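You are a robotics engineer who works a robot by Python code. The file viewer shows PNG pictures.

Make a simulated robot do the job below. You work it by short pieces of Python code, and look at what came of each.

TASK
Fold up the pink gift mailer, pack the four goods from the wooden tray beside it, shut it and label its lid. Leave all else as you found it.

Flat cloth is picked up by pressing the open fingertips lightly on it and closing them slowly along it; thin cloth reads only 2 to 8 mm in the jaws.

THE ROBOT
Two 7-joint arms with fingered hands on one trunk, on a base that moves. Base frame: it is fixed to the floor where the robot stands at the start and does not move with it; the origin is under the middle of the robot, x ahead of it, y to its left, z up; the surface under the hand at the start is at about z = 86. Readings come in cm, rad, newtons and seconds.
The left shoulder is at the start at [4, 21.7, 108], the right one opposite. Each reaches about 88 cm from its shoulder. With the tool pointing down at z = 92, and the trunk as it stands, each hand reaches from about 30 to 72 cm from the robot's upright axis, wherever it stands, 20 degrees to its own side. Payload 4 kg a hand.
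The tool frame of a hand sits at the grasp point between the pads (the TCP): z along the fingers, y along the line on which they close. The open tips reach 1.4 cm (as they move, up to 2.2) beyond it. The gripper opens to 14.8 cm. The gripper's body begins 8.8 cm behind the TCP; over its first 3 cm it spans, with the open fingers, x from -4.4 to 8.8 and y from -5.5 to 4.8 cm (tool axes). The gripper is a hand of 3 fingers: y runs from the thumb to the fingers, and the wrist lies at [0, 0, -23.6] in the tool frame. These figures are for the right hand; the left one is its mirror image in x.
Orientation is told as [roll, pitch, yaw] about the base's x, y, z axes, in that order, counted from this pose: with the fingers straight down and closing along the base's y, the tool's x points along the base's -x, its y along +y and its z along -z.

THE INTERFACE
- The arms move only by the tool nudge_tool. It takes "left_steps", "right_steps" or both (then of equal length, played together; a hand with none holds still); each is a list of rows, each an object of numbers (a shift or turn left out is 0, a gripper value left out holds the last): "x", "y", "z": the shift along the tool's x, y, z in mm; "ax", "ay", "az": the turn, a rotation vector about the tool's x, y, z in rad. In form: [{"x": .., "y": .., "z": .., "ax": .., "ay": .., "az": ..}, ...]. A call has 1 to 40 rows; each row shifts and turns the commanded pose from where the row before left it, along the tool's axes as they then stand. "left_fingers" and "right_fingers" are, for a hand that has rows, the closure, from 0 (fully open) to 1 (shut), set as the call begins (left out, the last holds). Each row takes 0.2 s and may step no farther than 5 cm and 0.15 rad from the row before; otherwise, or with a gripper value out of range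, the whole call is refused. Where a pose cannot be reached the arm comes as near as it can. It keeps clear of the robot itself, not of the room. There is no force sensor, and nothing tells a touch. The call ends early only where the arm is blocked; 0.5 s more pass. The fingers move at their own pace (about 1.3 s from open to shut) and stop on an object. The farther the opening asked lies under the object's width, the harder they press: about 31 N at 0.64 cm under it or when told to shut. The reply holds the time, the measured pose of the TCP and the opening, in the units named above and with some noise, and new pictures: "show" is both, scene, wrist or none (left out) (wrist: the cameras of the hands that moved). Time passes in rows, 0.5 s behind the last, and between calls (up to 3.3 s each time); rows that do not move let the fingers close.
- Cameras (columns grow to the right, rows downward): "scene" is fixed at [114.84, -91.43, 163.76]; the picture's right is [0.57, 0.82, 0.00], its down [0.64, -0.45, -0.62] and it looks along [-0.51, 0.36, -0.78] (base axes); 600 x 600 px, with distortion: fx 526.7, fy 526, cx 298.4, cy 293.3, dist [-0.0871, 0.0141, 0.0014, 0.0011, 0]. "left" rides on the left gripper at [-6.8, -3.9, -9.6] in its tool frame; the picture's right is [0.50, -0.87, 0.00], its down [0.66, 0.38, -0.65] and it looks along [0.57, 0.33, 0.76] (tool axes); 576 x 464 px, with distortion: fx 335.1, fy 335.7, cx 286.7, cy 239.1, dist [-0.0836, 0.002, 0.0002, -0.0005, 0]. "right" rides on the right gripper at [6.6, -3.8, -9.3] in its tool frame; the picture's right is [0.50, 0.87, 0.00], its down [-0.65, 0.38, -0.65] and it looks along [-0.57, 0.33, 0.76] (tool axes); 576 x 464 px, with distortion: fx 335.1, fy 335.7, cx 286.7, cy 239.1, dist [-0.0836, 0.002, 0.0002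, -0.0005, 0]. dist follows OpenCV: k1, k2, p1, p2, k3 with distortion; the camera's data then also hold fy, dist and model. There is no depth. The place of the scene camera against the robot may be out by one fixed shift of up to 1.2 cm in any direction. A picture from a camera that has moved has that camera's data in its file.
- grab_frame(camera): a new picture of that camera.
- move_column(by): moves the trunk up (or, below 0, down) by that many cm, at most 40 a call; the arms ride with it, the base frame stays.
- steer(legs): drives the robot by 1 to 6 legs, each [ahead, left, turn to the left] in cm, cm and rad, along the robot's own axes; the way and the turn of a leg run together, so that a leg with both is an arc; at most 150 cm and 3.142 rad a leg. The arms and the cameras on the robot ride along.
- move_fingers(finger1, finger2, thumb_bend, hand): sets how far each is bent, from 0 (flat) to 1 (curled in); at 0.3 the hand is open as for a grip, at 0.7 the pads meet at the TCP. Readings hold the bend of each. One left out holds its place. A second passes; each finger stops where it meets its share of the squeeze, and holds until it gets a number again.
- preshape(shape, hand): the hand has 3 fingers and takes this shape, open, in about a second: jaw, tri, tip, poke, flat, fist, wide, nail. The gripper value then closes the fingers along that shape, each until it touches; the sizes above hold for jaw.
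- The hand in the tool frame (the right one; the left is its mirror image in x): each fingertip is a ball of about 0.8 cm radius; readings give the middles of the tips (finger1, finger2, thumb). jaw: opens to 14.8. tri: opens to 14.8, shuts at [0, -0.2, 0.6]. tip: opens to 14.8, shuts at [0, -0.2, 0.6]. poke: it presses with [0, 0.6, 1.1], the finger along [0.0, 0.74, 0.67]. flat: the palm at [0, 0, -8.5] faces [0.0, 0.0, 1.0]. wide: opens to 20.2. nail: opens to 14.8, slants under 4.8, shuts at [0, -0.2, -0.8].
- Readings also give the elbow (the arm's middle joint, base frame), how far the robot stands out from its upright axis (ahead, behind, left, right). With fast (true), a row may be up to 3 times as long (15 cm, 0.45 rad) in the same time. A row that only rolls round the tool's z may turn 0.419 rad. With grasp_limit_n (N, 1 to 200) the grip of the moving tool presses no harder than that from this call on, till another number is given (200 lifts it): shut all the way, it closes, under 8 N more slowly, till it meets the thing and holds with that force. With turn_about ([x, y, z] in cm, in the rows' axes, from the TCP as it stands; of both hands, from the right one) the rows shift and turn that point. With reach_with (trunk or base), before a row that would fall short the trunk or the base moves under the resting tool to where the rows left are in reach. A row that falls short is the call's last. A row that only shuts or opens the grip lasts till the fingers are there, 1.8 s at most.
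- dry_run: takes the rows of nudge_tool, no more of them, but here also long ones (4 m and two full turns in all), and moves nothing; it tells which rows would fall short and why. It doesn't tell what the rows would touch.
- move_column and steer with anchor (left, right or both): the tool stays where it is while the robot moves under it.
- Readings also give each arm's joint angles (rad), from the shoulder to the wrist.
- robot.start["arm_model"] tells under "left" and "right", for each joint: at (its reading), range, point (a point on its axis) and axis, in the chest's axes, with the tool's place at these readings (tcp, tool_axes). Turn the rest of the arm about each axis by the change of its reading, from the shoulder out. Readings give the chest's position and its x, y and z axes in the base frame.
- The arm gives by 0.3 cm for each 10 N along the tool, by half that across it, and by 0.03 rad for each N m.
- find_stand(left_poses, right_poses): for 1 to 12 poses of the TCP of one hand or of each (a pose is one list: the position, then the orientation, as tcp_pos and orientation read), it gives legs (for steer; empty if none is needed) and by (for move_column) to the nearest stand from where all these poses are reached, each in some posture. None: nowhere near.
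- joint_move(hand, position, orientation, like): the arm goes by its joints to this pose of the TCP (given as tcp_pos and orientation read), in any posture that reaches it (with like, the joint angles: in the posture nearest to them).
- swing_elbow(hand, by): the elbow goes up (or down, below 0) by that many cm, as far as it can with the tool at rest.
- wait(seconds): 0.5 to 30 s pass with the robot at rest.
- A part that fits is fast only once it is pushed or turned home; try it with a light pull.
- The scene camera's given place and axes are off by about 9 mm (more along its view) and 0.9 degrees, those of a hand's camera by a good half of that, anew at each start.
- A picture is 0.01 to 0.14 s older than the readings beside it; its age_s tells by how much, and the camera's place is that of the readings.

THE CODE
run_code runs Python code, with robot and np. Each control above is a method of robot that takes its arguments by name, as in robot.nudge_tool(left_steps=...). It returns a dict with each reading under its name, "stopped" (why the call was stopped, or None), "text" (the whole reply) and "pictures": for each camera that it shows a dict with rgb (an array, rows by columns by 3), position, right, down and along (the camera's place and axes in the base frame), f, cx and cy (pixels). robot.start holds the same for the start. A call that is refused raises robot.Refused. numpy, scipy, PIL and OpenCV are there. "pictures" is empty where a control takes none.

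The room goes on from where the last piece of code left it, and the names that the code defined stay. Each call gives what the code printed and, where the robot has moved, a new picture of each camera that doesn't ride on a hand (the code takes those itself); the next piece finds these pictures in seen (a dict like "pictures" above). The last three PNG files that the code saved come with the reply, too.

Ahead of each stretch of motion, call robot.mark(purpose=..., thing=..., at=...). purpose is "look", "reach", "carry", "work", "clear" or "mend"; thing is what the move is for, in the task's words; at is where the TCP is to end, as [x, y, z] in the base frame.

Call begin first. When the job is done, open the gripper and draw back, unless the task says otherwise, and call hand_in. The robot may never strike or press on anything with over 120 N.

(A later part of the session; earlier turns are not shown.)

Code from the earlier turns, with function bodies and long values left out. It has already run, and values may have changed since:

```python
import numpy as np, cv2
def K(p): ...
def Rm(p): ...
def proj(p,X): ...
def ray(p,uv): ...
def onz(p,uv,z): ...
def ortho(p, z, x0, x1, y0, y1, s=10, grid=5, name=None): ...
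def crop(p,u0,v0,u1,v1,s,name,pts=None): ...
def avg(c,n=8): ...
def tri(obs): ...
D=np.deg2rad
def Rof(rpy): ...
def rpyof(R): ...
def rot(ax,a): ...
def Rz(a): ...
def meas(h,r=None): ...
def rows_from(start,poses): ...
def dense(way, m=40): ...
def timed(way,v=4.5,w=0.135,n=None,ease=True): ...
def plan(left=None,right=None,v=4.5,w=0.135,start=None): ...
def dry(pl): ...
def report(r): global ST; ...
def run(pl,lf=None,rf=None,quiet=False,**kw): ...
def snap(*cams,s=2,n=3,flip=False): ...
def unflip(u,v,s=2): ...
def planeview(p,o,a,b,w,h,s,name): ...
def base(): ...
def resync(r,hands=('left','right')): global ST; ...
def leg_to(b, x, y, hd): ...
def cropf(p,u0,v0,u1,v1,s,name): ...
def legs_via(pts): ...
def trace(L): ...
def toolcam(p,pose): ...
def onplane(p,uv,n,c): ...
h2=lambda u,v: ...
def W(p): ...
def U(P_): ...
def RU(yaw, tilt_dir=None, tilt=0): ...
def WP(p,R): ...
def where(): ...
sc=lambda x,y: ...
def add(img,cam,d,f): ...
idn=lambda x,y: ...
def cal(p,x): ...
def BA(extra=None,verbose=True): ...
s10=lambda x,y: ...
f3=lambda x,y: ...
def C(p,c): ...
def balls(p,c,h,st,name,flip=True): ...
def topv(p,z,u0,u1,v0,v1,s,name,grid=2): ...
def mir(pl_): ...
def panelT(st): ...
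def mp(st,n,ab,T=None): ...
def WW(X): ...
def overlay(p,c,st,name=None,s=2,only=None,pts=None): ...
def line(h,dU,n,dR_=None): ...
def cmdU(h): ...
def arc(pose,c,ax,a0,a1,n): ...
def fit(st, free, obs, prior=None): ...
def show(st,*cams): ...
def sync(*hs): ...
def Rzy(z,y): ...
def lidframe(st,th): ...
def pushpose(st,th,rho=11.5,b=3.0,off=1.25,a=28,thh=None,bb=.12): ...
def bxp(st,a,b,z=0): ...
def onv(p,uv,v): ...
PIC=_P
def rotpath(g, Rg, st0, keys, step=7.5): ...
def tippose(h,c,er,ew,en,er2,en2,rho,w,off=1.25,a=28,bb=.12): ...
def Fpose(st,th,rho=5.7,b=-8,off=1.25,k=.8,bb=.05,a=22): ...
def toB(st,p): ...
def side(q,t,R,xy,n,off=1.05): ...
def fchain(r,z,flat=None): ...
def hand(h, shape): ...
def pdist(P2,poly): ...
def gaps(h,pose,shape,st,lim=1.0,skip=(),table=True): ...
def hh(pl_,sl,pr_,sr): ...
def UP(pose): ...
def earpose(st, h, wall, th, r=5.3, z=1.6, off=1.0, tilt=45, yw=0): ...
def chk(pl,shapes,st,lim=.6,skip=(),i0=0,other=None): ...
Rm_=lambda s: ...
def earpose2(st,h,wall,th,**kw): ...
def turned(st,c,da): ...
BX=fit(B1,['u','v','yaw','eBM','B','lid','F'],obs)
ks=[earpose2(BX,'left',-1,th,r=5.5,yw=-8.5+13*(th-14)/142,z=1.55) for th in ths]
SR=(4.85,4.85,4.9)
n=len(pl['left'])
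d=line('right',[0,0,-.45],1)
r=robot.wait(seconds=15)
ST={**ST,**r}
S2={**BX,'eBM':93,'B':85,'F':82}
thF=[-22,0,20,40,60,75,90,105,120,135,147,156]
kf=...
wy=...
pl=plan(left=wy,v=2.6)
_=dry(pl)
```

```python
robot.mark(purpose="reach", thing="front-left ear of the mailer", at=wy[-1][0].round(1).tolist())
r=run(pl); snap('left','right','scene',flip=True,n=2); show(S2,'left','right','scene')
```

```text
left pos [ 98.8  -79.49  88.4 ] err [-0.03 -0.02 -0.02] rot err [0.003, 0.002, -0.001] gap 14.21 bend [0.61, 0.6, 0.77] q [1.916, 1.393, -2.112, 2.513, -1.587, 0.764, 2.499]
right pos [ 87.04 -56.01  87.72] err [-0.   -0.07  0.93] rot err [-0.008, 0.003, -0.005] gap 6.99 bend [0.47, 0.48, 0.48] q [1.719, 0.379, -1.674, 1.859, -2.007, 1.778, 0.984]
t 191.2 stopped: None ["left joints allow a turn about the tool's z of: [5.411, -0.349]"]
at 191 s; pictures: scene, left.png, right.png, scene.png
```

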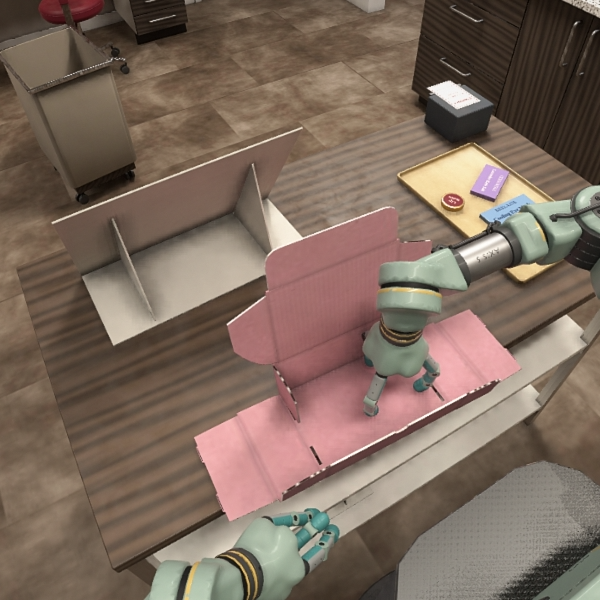

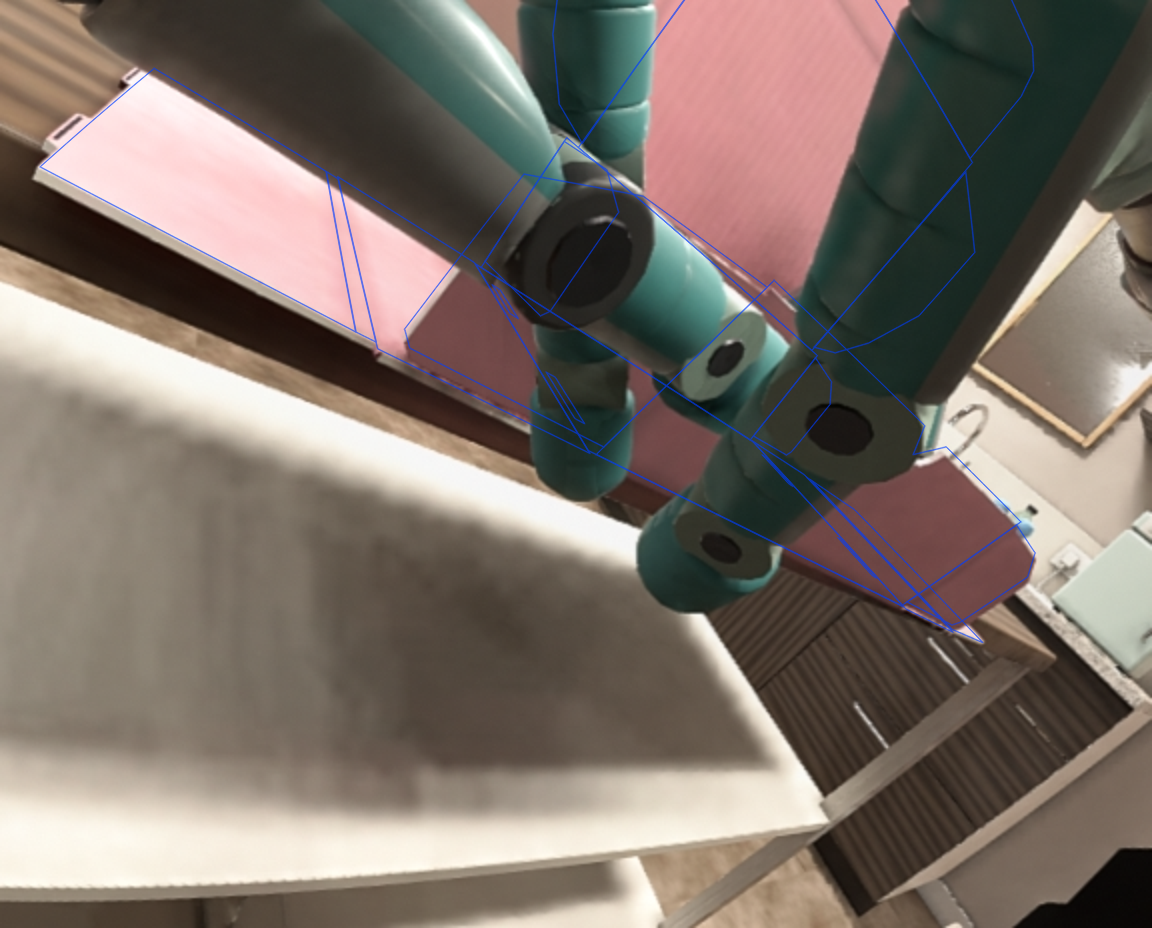

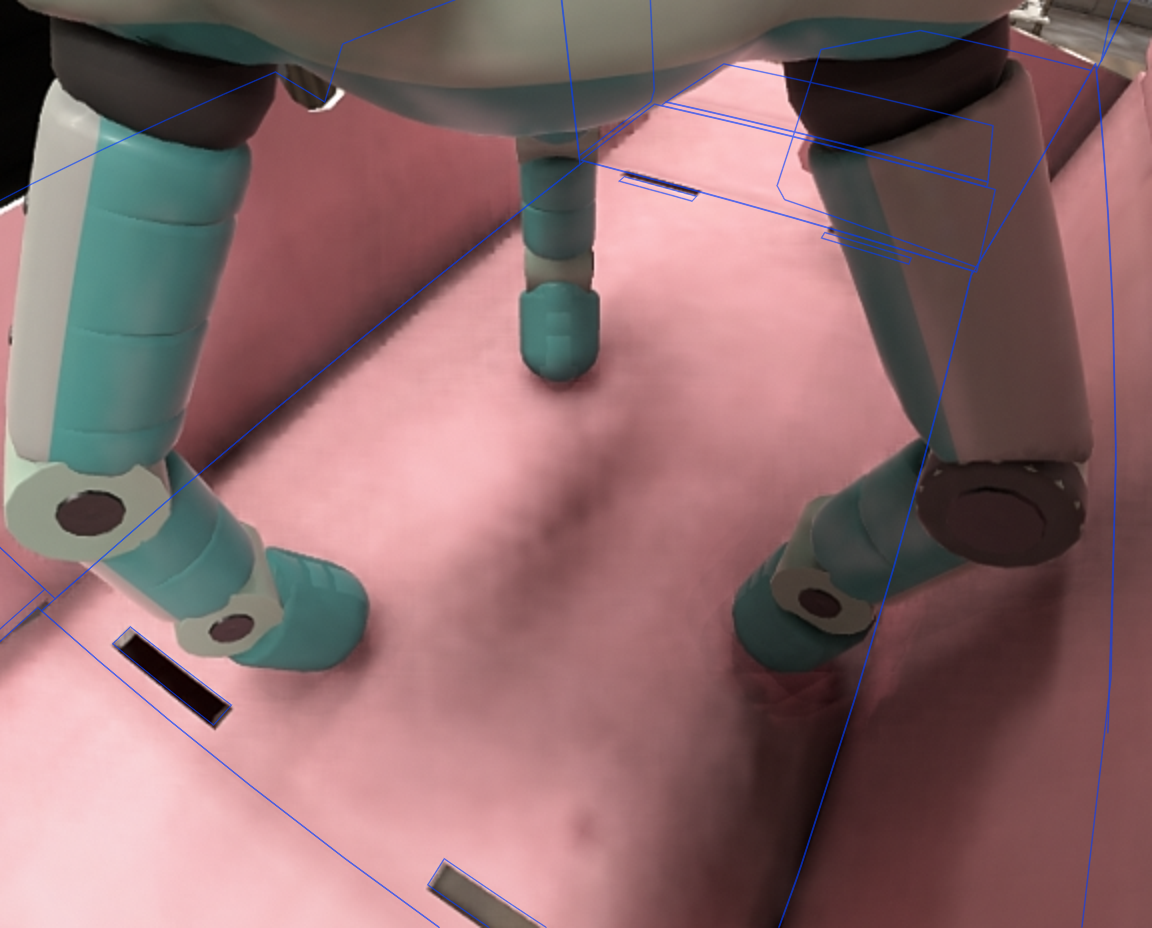

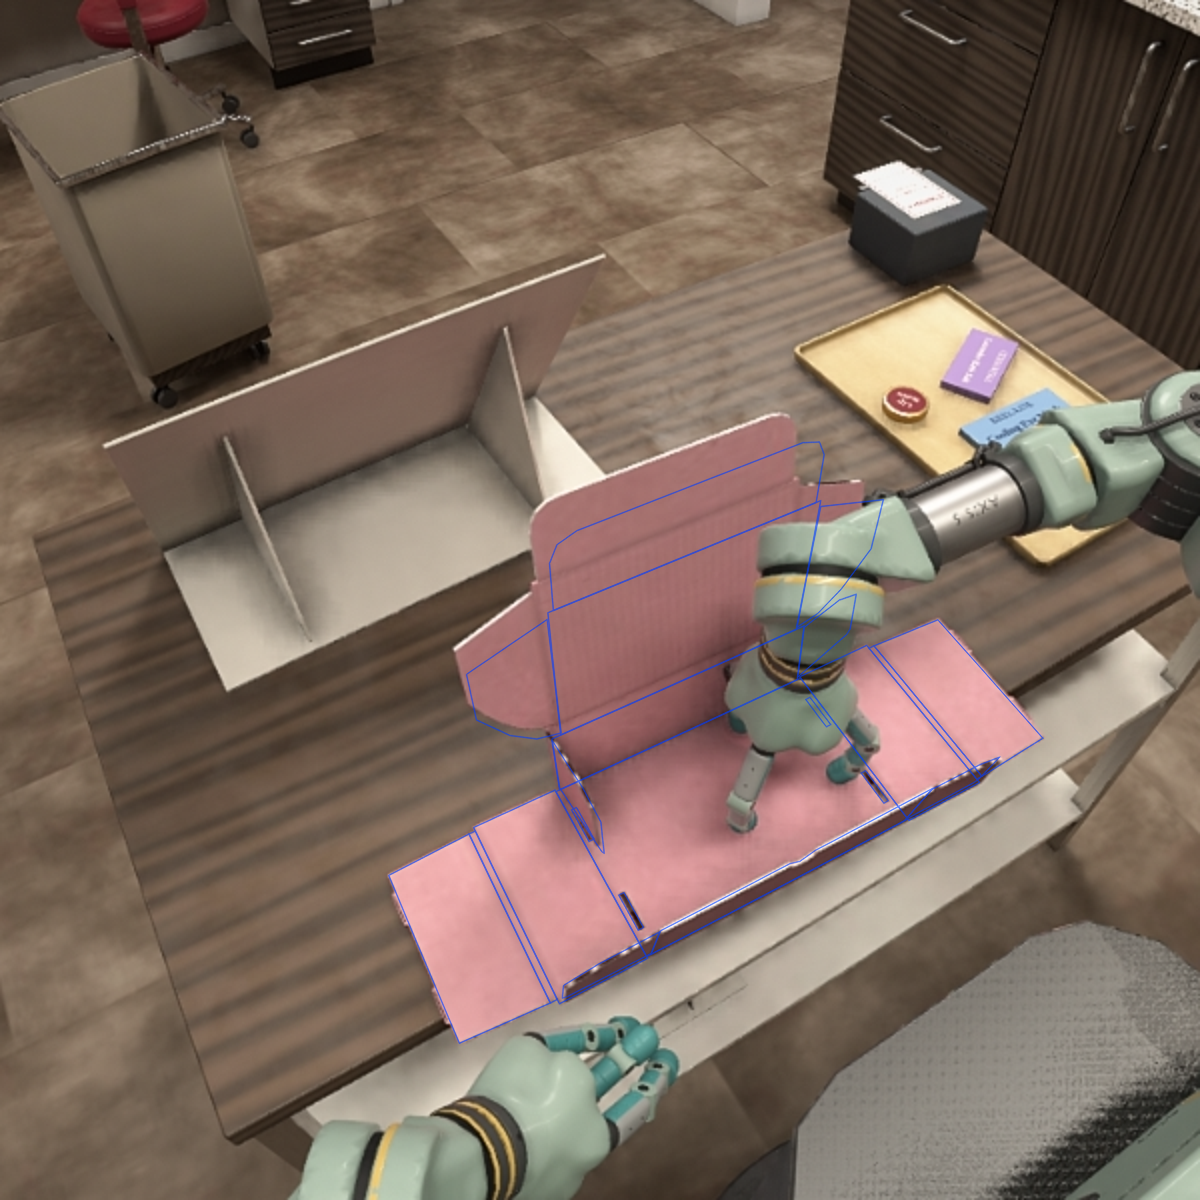

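```python
BX.update(eBM=92,B=77.5,lid=3.5,F=81)
S2={**BX,'F':83}
thF=[0,20,40,60,75,90,105,120,135,147,156]
kf=[earpose2({**S2,'F':float(np.interp(th,[0,90,156],[83,84,79]))},'left',1,th,r=float(np.interp(th,[0,60,100,156],[5.7,5.0,4.6,5.0])),yw=float(np.interp(th,[0,90,156],[14,8,3])),z=float(np.interp(th,[0,110,156],[2.0,1.9,1.45]))) for th in thF]
pl=plan(left=[WP(*k) for k in kf],v=1.3); _=dry(pl)
if 'every row' in _['text']:
    robot.mark(purpose="work", thing="front-left ear of the mailer", at=pl['left'][-1][0].round(1).tolist())
    r=run(pl); BX['eFM']=156
    snap('left','right','scene',flip=True,n=2); show(BX,'left','right','scene')
```

```text
every row is in reach
left fingertips at the last pose, as now bent (base frame): [[90.5, -68.5, 87.7], [87.7, -68.4, 87.4], [89.2, -68.5, 91.0]]
left pos [ 88.98 -70.24  88.01] err [-0.15 -0.14  0.14] rot err [0.003, -0.003, 0.0] gap 14.21 bend [0.61, 0.6, 0.77] q [1.782, 0.925, -1.99, 2.112, -1.255, 0.712, 2.217]
right pos [ 86.82 -56.05  87.84] err [-0.22 -0.11  1.05] rot err [-0.007, -0.004, -0.011] gap 7.32 bend [0.43, 0.49, 0.48] q [1.721, 0.377, -1.674, 1.854, -2.004, 1.782, 0.983]
t 195.9 stopped: None ["left joints allow a turn about the tool's z of: [5.236, -1.396]"]
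at 196 s; pictures: scene, left.png, right.png, scene.png
```

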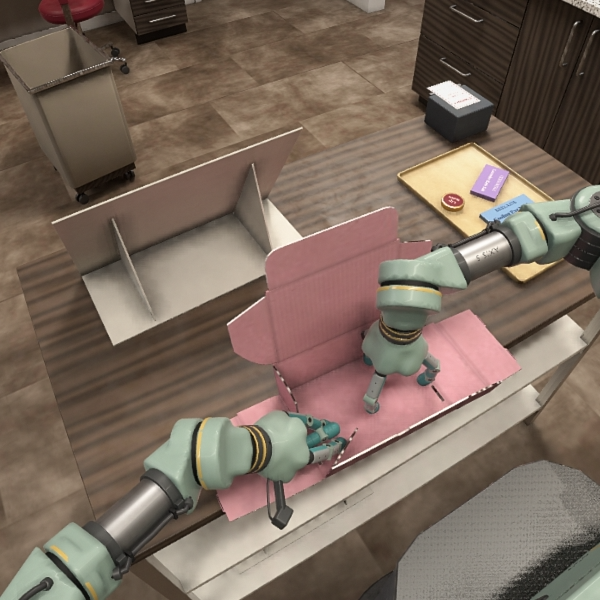

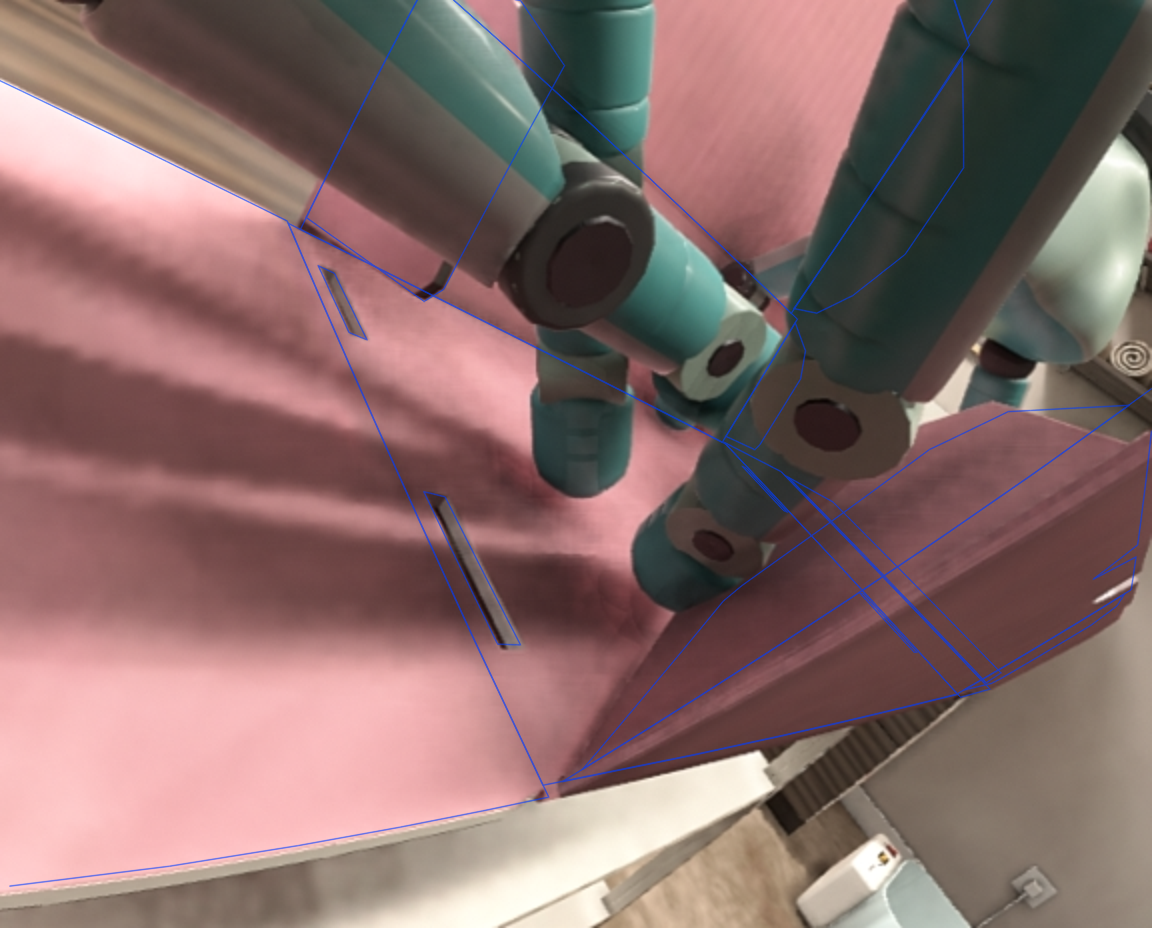

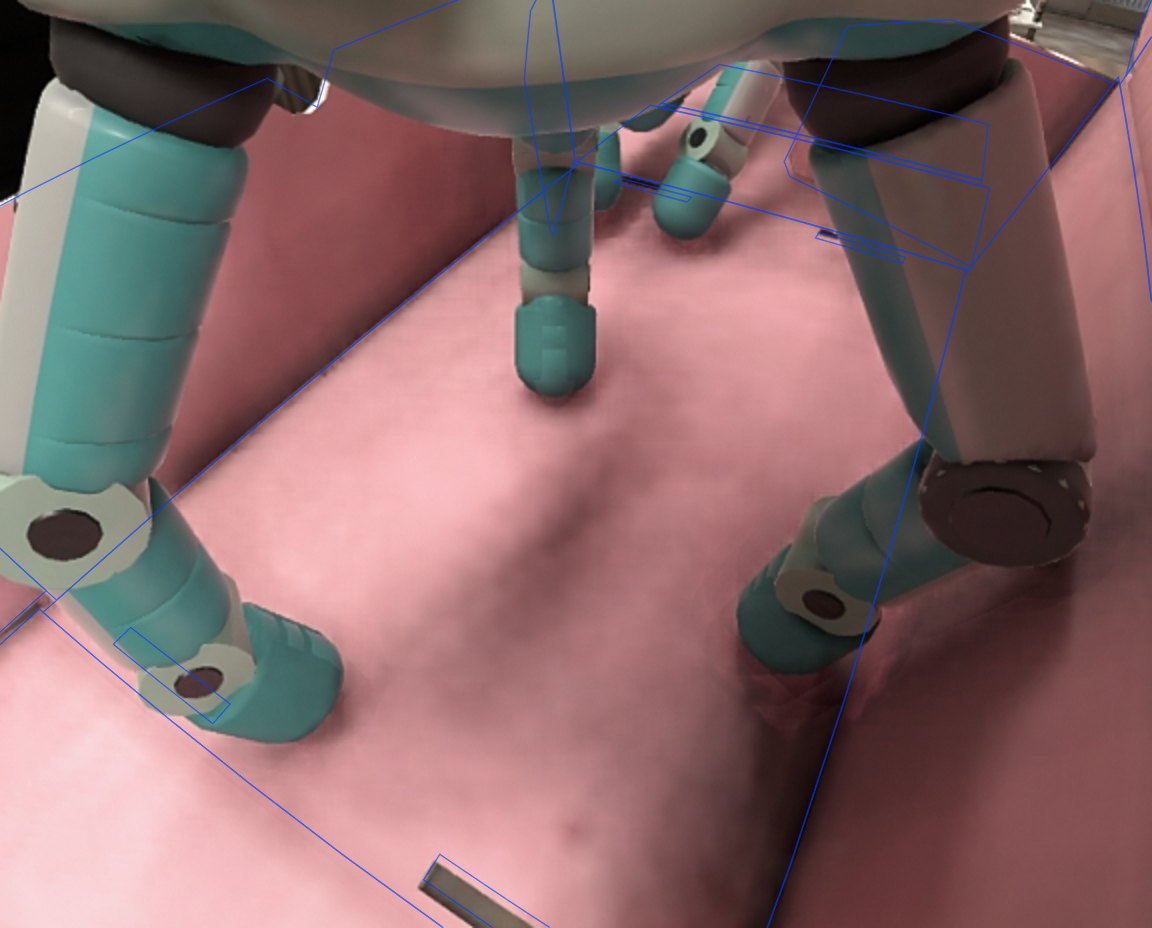

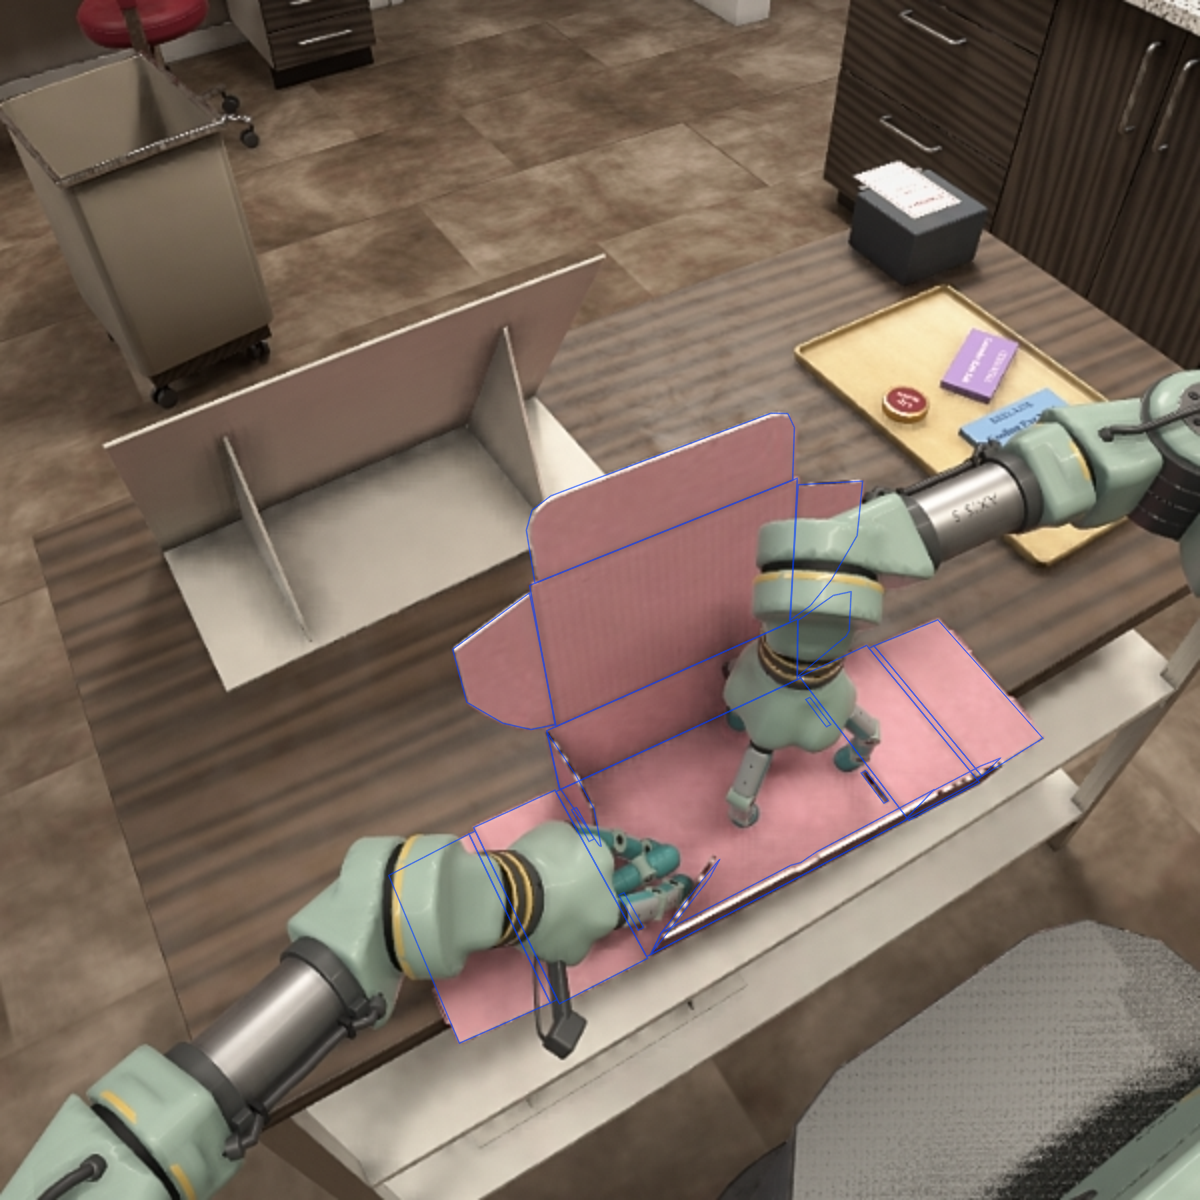

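```python
r=robot.wait(seconds=15); ST={**ST,**r}; print(ST['right_bend'],ST['right_fingertips'],U(ST['right_tcp_pos']))
q=C(PIC['right'],'right'); t,R=meas('right')
for xy,o in [((1003,513),1.15),((822,604),.8)]:
    X=side(q,t,R,xy,np.array([1.,0,0]),o); print('th',round(-X[1],2),round(X[2],2))
snap('left','right','scene',flip=True,n=2); show({**BX,'F':76,'eFM':153},'left','right','scene')
```

```text
[0.43, 0.46, 0.48] [[5.44, 2.01, 0.48], [-4.41, 2.81, 0.6], [-0.03, -4.94, 0.55]] [-14.5  -5.6   1.7]
th 6.71 -4.99
th 5.55 -1.28
at 211 s; pictures: scene, left.png, right.png, scene.png
```

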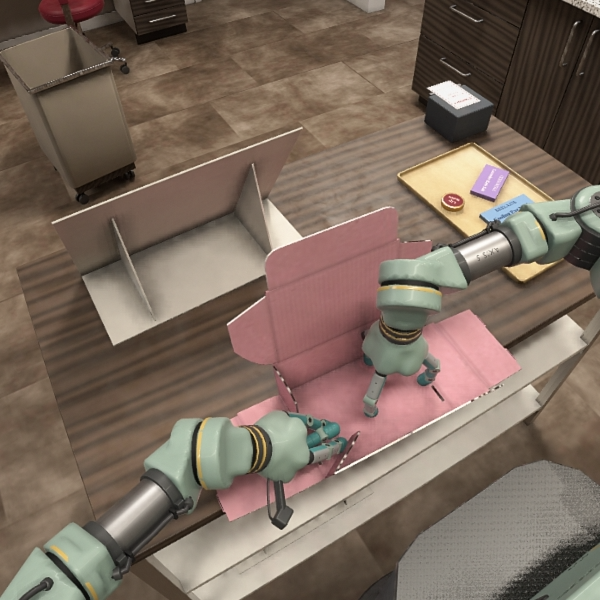

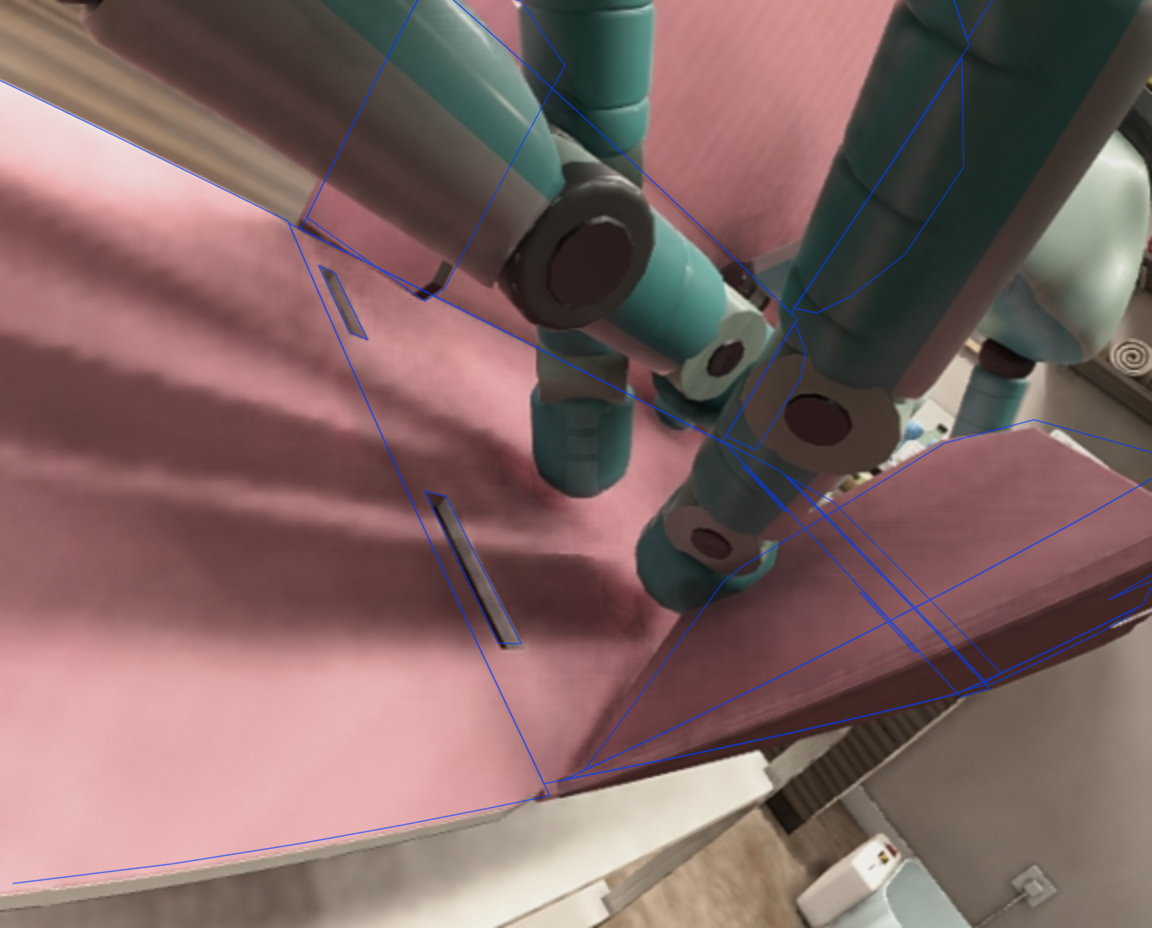

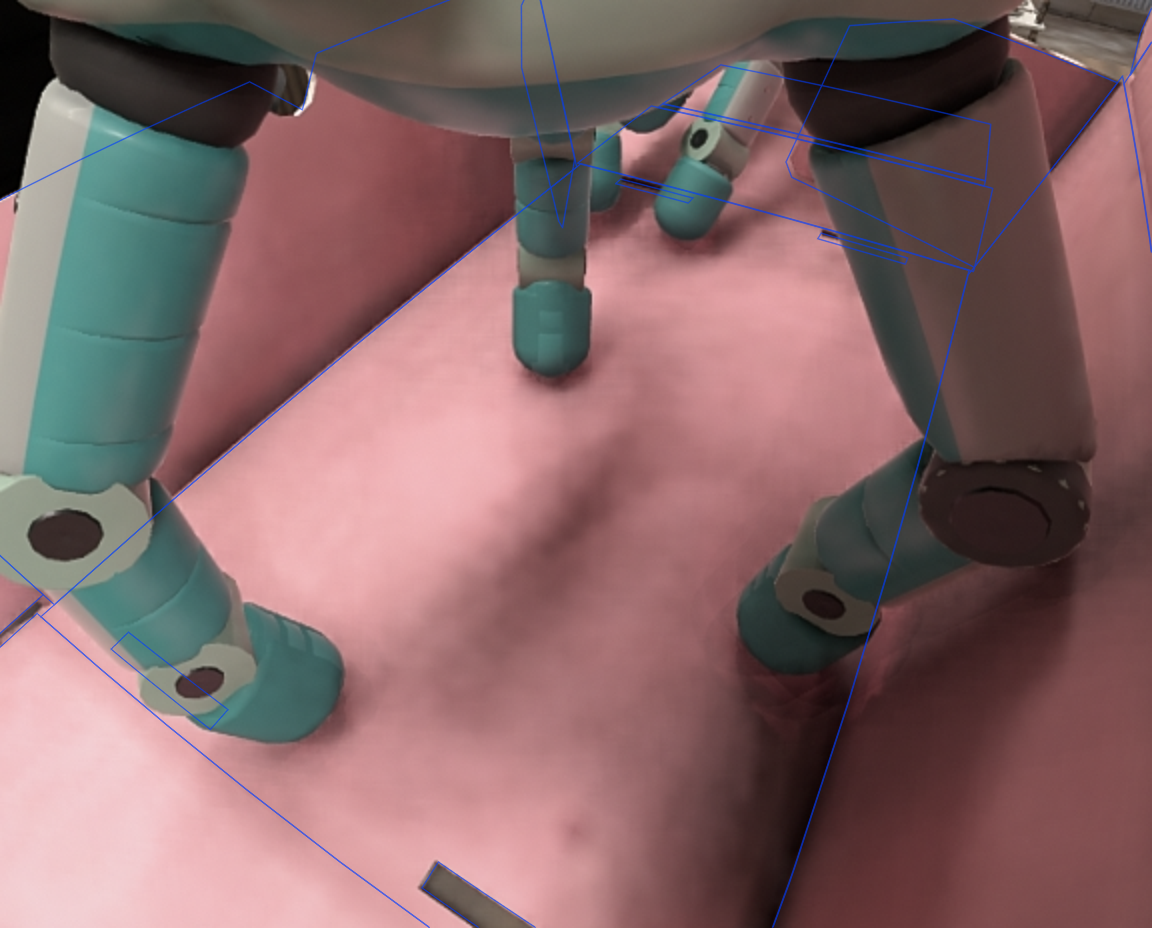

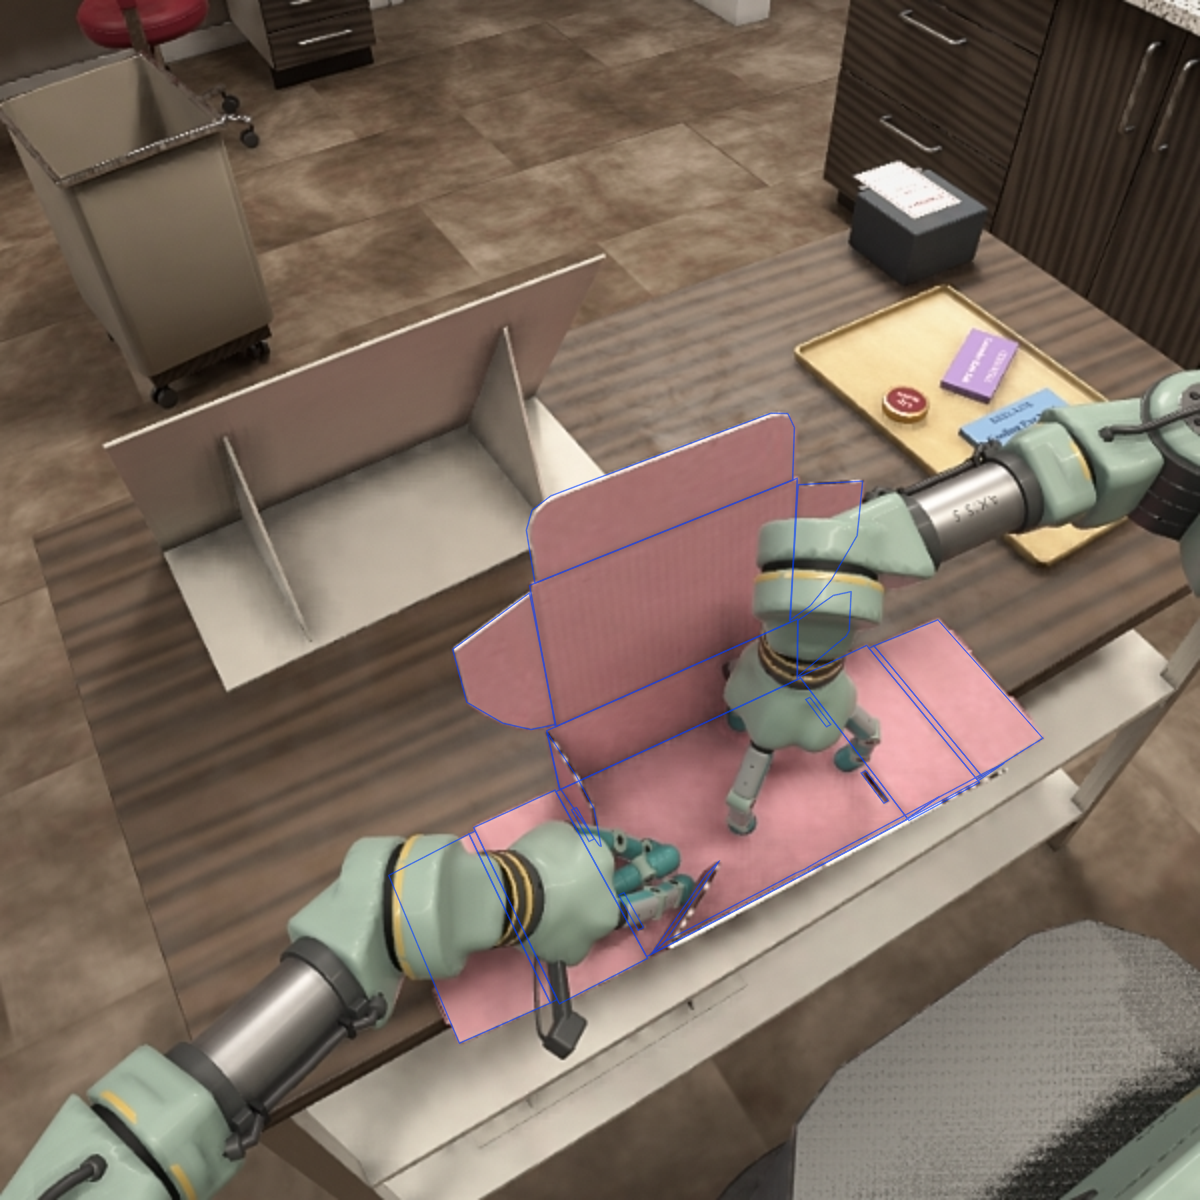

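```python
def fchain(r,z,flat=None):
    B=np.array([3.75,-8.9]); T_=np.array([r,z])
    if flat=='f': return [B,np.array([3.64,-4.26]),np.array([2.48,-1.0]),T_]
    if flat=='t': return [B,np.array([.91,-5.38]),np.array([-1.85,-2.57]),T_]
    rr=[.8,3.3,4.9,8.2]; f=lambda v:np.interp(r,rr,v)
    return [B,np.array([f([5.3,6.3,6.7,6.65]),f([-4.4,-4.75,-5.0,-5.25])]),np.array([r+f([1.3,.9,.65,-.25]),f([-1.1,-1.2,-1.3,-1.75])]),T_]
RJ=3.3
def sideR(st,h,tau,az):
    # az: 90 = pointing straight inward, smaller = pointing toward the back too; tau: tilt from vertical; y up/inward
    s=-1 if h=='left' else 1; d=np.array([-np.cos(D(az)),-s*np.sin(D(az)),0]); k=np.array([0,0,1.])
    return Rz(D(st['yaw']))@Rzy(d*np.sin(D(tau))-k*np.cos(D(tau)),d*np.cos(D(tau))+k*np.sin(D(tau)))
def sidepose(st,h,which,a,s_,z,tau,az,r=None):
    r=r or RJ; s=-1 if h=='left' else 1; R=sideR(st,h,tau,az)
    tip=np.array([-s*.866*r,.5*r,.6]) if which=='lift' else np.array([0,-r,.6])
    return bxp(st,a,s*(11.85-s_),z)-R@tip,R
def chain(st,h,pose,shape):
    # least-bent state of the side wall that leaves the hand outside it
    s=-1 if h=='left' else 1; Cn,Rr_,Nm=hand(h,shape); X=toB(st,pose[0]+Cn@pose[1].T); ex=np.maximum(0,np.abs(X[:,0])-7.5); m=ex<Rr_*.8
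    if not m.any(): return 0,0
    P2=np.c_[11.85-s*X[m,1],X[m,2]-.1]; rr=np.sqrt(Rr_[m]**2-ex[m]**2)+.075; best=(1e18,None)
    for th in np.arange(0,92.1,2):
        for ph in np.arange(0,181,3):
            E=th*th+ph*ph/2
            if E>=best[0]: break
            dirs=[np.array([-np.cos(D(x)),np.sin(D(x))]) for x in (th,th+ph/2,th+ph)]; V=np.cumsum([[0,0],7.2*dirs[0],.55*dirs[1],7.0*dirs[2]],0); ok=True
            dd=[];sg=[]
            for i in range(3):
                e=V[i+1]-V[i]; tt=np.clip((P2-V[i])@e/(e@e),0,1); w=P2-V[i]-tt[:,None]*e; dd.append(np.linalg.norm(w,axis=1)); sg.append(np.sign(e[0]*w[:,1]-e[1]*w[:,0]))
            dd=np.array(dd);j=dd.argmin(0);ii=np.arange(len(P2)); sd=dd[j,ii]*np.array(sg)[j,ii]
            if np.all(sd>=rr-.02): best=(E,(th,ph)); break
    return best[1]
BX.update(F=73,eFM=90)
KS=[(6.0,-10.3,-3.3,97,48),(6.0,-10.3,-1.0,97,48),(5.6,-9.9,2.2,95,52),(4.7,-8.4,5.6,90,70),(3.4,-6.0,8.3,82,90),(0.4,-3.2,9.9,74,94)]
def sidekeys(st,h):
    return [sidepose(st,h,'lift',*k) for k in KS]+[sidepose(st,h,'th',.6,-1.3,5.9,t,90) for t in (72,55,38,20,0)]+[sidepose(st,h,'th',.6,-1.3,z,0,90) for z in (4.5,3.0)]
sk=sidekeys(BX,'left')
for k in sk:
    c=chain(BX,'left',k,(RJ,)*3); th,ph=c if c else (90,180)
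    print(toB(BX,k[0])[0].round(1),c,gaps('left',k,(RJ,)*3,{**BX,'oM':th,'sM':ph/2,'iM':ph/2},.6),hh(k,(RJ,)*3,UP(meas('right')),SR))
```

```text
[  8.4 -20.5  -5. ] (np.float64(0.0), np.int64(0)) {} (18.78, 'f1tip', 'f2dist')
[  8.4 -20.5  -2.7] (np.float64(2.0), np.int64(0)) {('iM', 'f2mid'): 0.04, ('iM', 'f2dist'): 0.27, ('iM', 'f2tip'): 0.35} (17.93, 'f1tip', 'f2mid')
[  8.1 -20.3   0.5] (np.float64(16.0), np.int64(9)) {('iM', 'f2dist'): 0.22, ('iM', 'f2tip'): 0.01} (16.79, 'f1tip', 'f2mid')
[  7.6 -19.8   4. ] (np.float64(36.0), np.int64(15)) {('iM', 'f2dist'): 0.42, ('iM', 'f2tip'): 0.03} (16.32, 'f1tip', 'f2mid')
[  6.3 -18.7   6.7] (np.float64(54.0), np.int64(24)) {('iM', 'f2dist'): 0.48, ('iM', 'f2tip'): 0.02} (14.27, 'f2tip', 'f2mid')
[  3.2 -16.3   8.5] (np.float64(62.0), np.int64(54)) {('iM', 'f1tip'): 0.35, ('iM', 'f2dist'): 0.52, ('iM', 'f2tip'): -0.01} (11.87, 'f2tip', 'f2mid')
[  0.6 -12.7   9.2] (np.float64(88.0), np.int64(33)) {('oM', 'thdist'): 0.57, ('oM', 'thtip'): -0.01, ('iM', 'f1dist'): 0.58, ('iM', 'f1tip'): 0.03, ('iM', 'f2dist'): 0.58, ('iM', 'f2tip'): 0.03} (8.7, 'f1tip', 'f2mid')
[  0.6 -11.7   8.9] (np.float64(90.0), np.int64(57)) {('oM', 'thtip'): 0.19, ('iM', 'f1dist'): 0.56, ('iM', 'f1tip'): 0.02, ('iM', 'f2dist'): 0.56, ('iM', 'f2tip'): 0.02} (7.25, 'f1tip', 'f2mid')
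[  0.6 -10.9   8.4] (np.float64(0.0), np.int64(141)) {('iM', 'thdist'): 0.14, ('iM', 'thtip'): 0.05} (5.94, 'f1tip', 'f2mid')
[  0.6 -10.3   7.6] (np.float64(14.0), np.int64(144)) {('iM', 'thdist'): 0.54, ('iM', 'thtip'): 0.0} (4.95, 'f1tip', 'f2mid')
[ 0.6 -9.9  6.5] (np.float64(24.0), np.int64(144)) {('iM', 'thtip'): 0.08} (4.48, 'f1dist', 'f2mid')
[ 0.6 -9.9  5.1] (np.float64(12.0), np.int64(156)) {('iM', 'thdist'): 0.57, ('iM', 'thtip'): 0.0} (4.33, 'f1mid', 'f2mid')
[ 0.6 -9.9  3.6] (np.float64(0.0), np.int64(171)) {('eFM', 'thtip'): 0.58, ('iM', 'thtip'): 0.29} (4.2, 'f1mid', 'f2mid')
at 211 s; pictures: none, as the robot has not moved
```

```python
pre=sidepose(BX,'left','lift',9.5,-13.5,7.5,68,66)
wy=[WP(*k) for k in kf[-2:4:-1]]+[WP(bxp(BX,3.8,-17.5,3.0),kf[5][1]),WP(*pre)]
pl1=plan(left=wy,v=2.6); chk(pl1,{'left':'flat'},BX,.3,i0=4); print(gaps('left',pre,(8.2,)*3,BX,2.5),toB(BX,pre[0]))
pl2=plan(left=[WP(*sidepose(BX,'left','lift',9.3,-11.5,1,88,52)),WP(*sidepose(BX,'left','lift',8.4,-10.5,-2.9,96,48))]+[WP(*k) for k in sk],start={'left':pl1['left'][-1]},v=2.5)
print(len(pl1['left']),len(pl2['left']))
_=dry({'left':pl1['left']+pl2['left']})
```

```text
{} [[ 12.59 -25.26   6.19]]
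10 29
every row is in reach
left fingertips at the last pose, as now bent (base frame): [[87.6, -69.4, 88.2], [84.7, -69.4, 88.2], [86.7, -67.0, 90.8]]
at 211 s; pictures: scene
```

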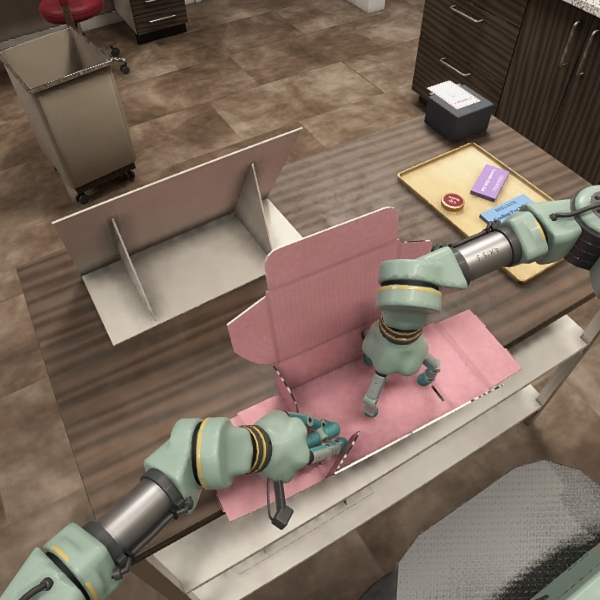

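```python
robot.mark(purpose="reach", thing="left side wall of the mailer (its overhanging front edge)", at=W(sk[0][0]).round(1).tolist())
r=run(pl1)
r=robot.preshape(shape='jaw',hand='left'); report(r); print(ST['left_fingertips'])
snap('left','right','scene',flip=True,n=2); show(BX,'left','right','scene')
pl2=plan(left=[WP(*sidepose(BX,'left','lift',10.5,-11.5,1,88,52)),WP(*sidepose(BX,'left','lift',8.6,-10.5,-3.0,96,48)),WP(*sk[0])],v=2.2)
for i,ps in enumerate(pl2['left']):
    rr=max(RJ,8.2-1.0*i); print(i,rr,gaps('left',UP(ps),(rr,)*3,BX,1.0))
```

```text
left pos [ 95.95 -87.46  92.25] err [ 0.05 -0.15 -0.08] rot err [-0.002, -0.0, 0.001] gap 0.0 bend [0.6, 0.6, 0.77] q [1.707, 1.744, -1.96, 2.285, -0.794, 0.759, 1.593]
right pos [ 86.98 -56.    87.76] err [-0.06 -0.06  0.97] rot err [-0.009, -0.005, -0.009] gap 7.31 bend [0.43, 0.46, 0.48] q [1.723, 0.377, -1.674, 1.848, -1.998, 1.784, 0.972]
t 213.4 stopped: None ["left joints allow a turn about the tool's z of: [4.887, -1.571]"]
left pos [ 95.94 -87.46  92.22] err [ 0.04 -0.15 -0.11] rot err [-0.001, -0.002, -0.001] gap 14.79 bend [0.31, 0.32, 0.3] q [1.709, 1.744, -1.962, 2.285, -0.792, 0.763, 1.592]
right pos [ 86.97 -56.    87.76] err [-0.07 -0.06  0.97] rot err [-0.009, -0.005, -0.009] gap 7.31 bend [0.43, 0.46, 0.48] q [1.723, 0.377, -1.672, 1.848, -1.998, 1.784, 0.974]
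t 214.3 stopped: None []
[[-6.89, 4.01, 0.68], [6.75, 3.9, 0.78], [0.0, -7.67, 0.88]]
0 8.2 {}
1 7.199999999999999 {}
2 6.199999999999999 {}
3 5.199999999999999 {}
4 4.199999999999999 {}
5 3.3 {}
6 3.3 {}
7 3.3 {}
8 3.3 {('table', 'f2dist'): 0.85, ('table', 'f2tip'): 0.63}
at 214 s; pictures: scene, left.png, right.png, scene.png
```

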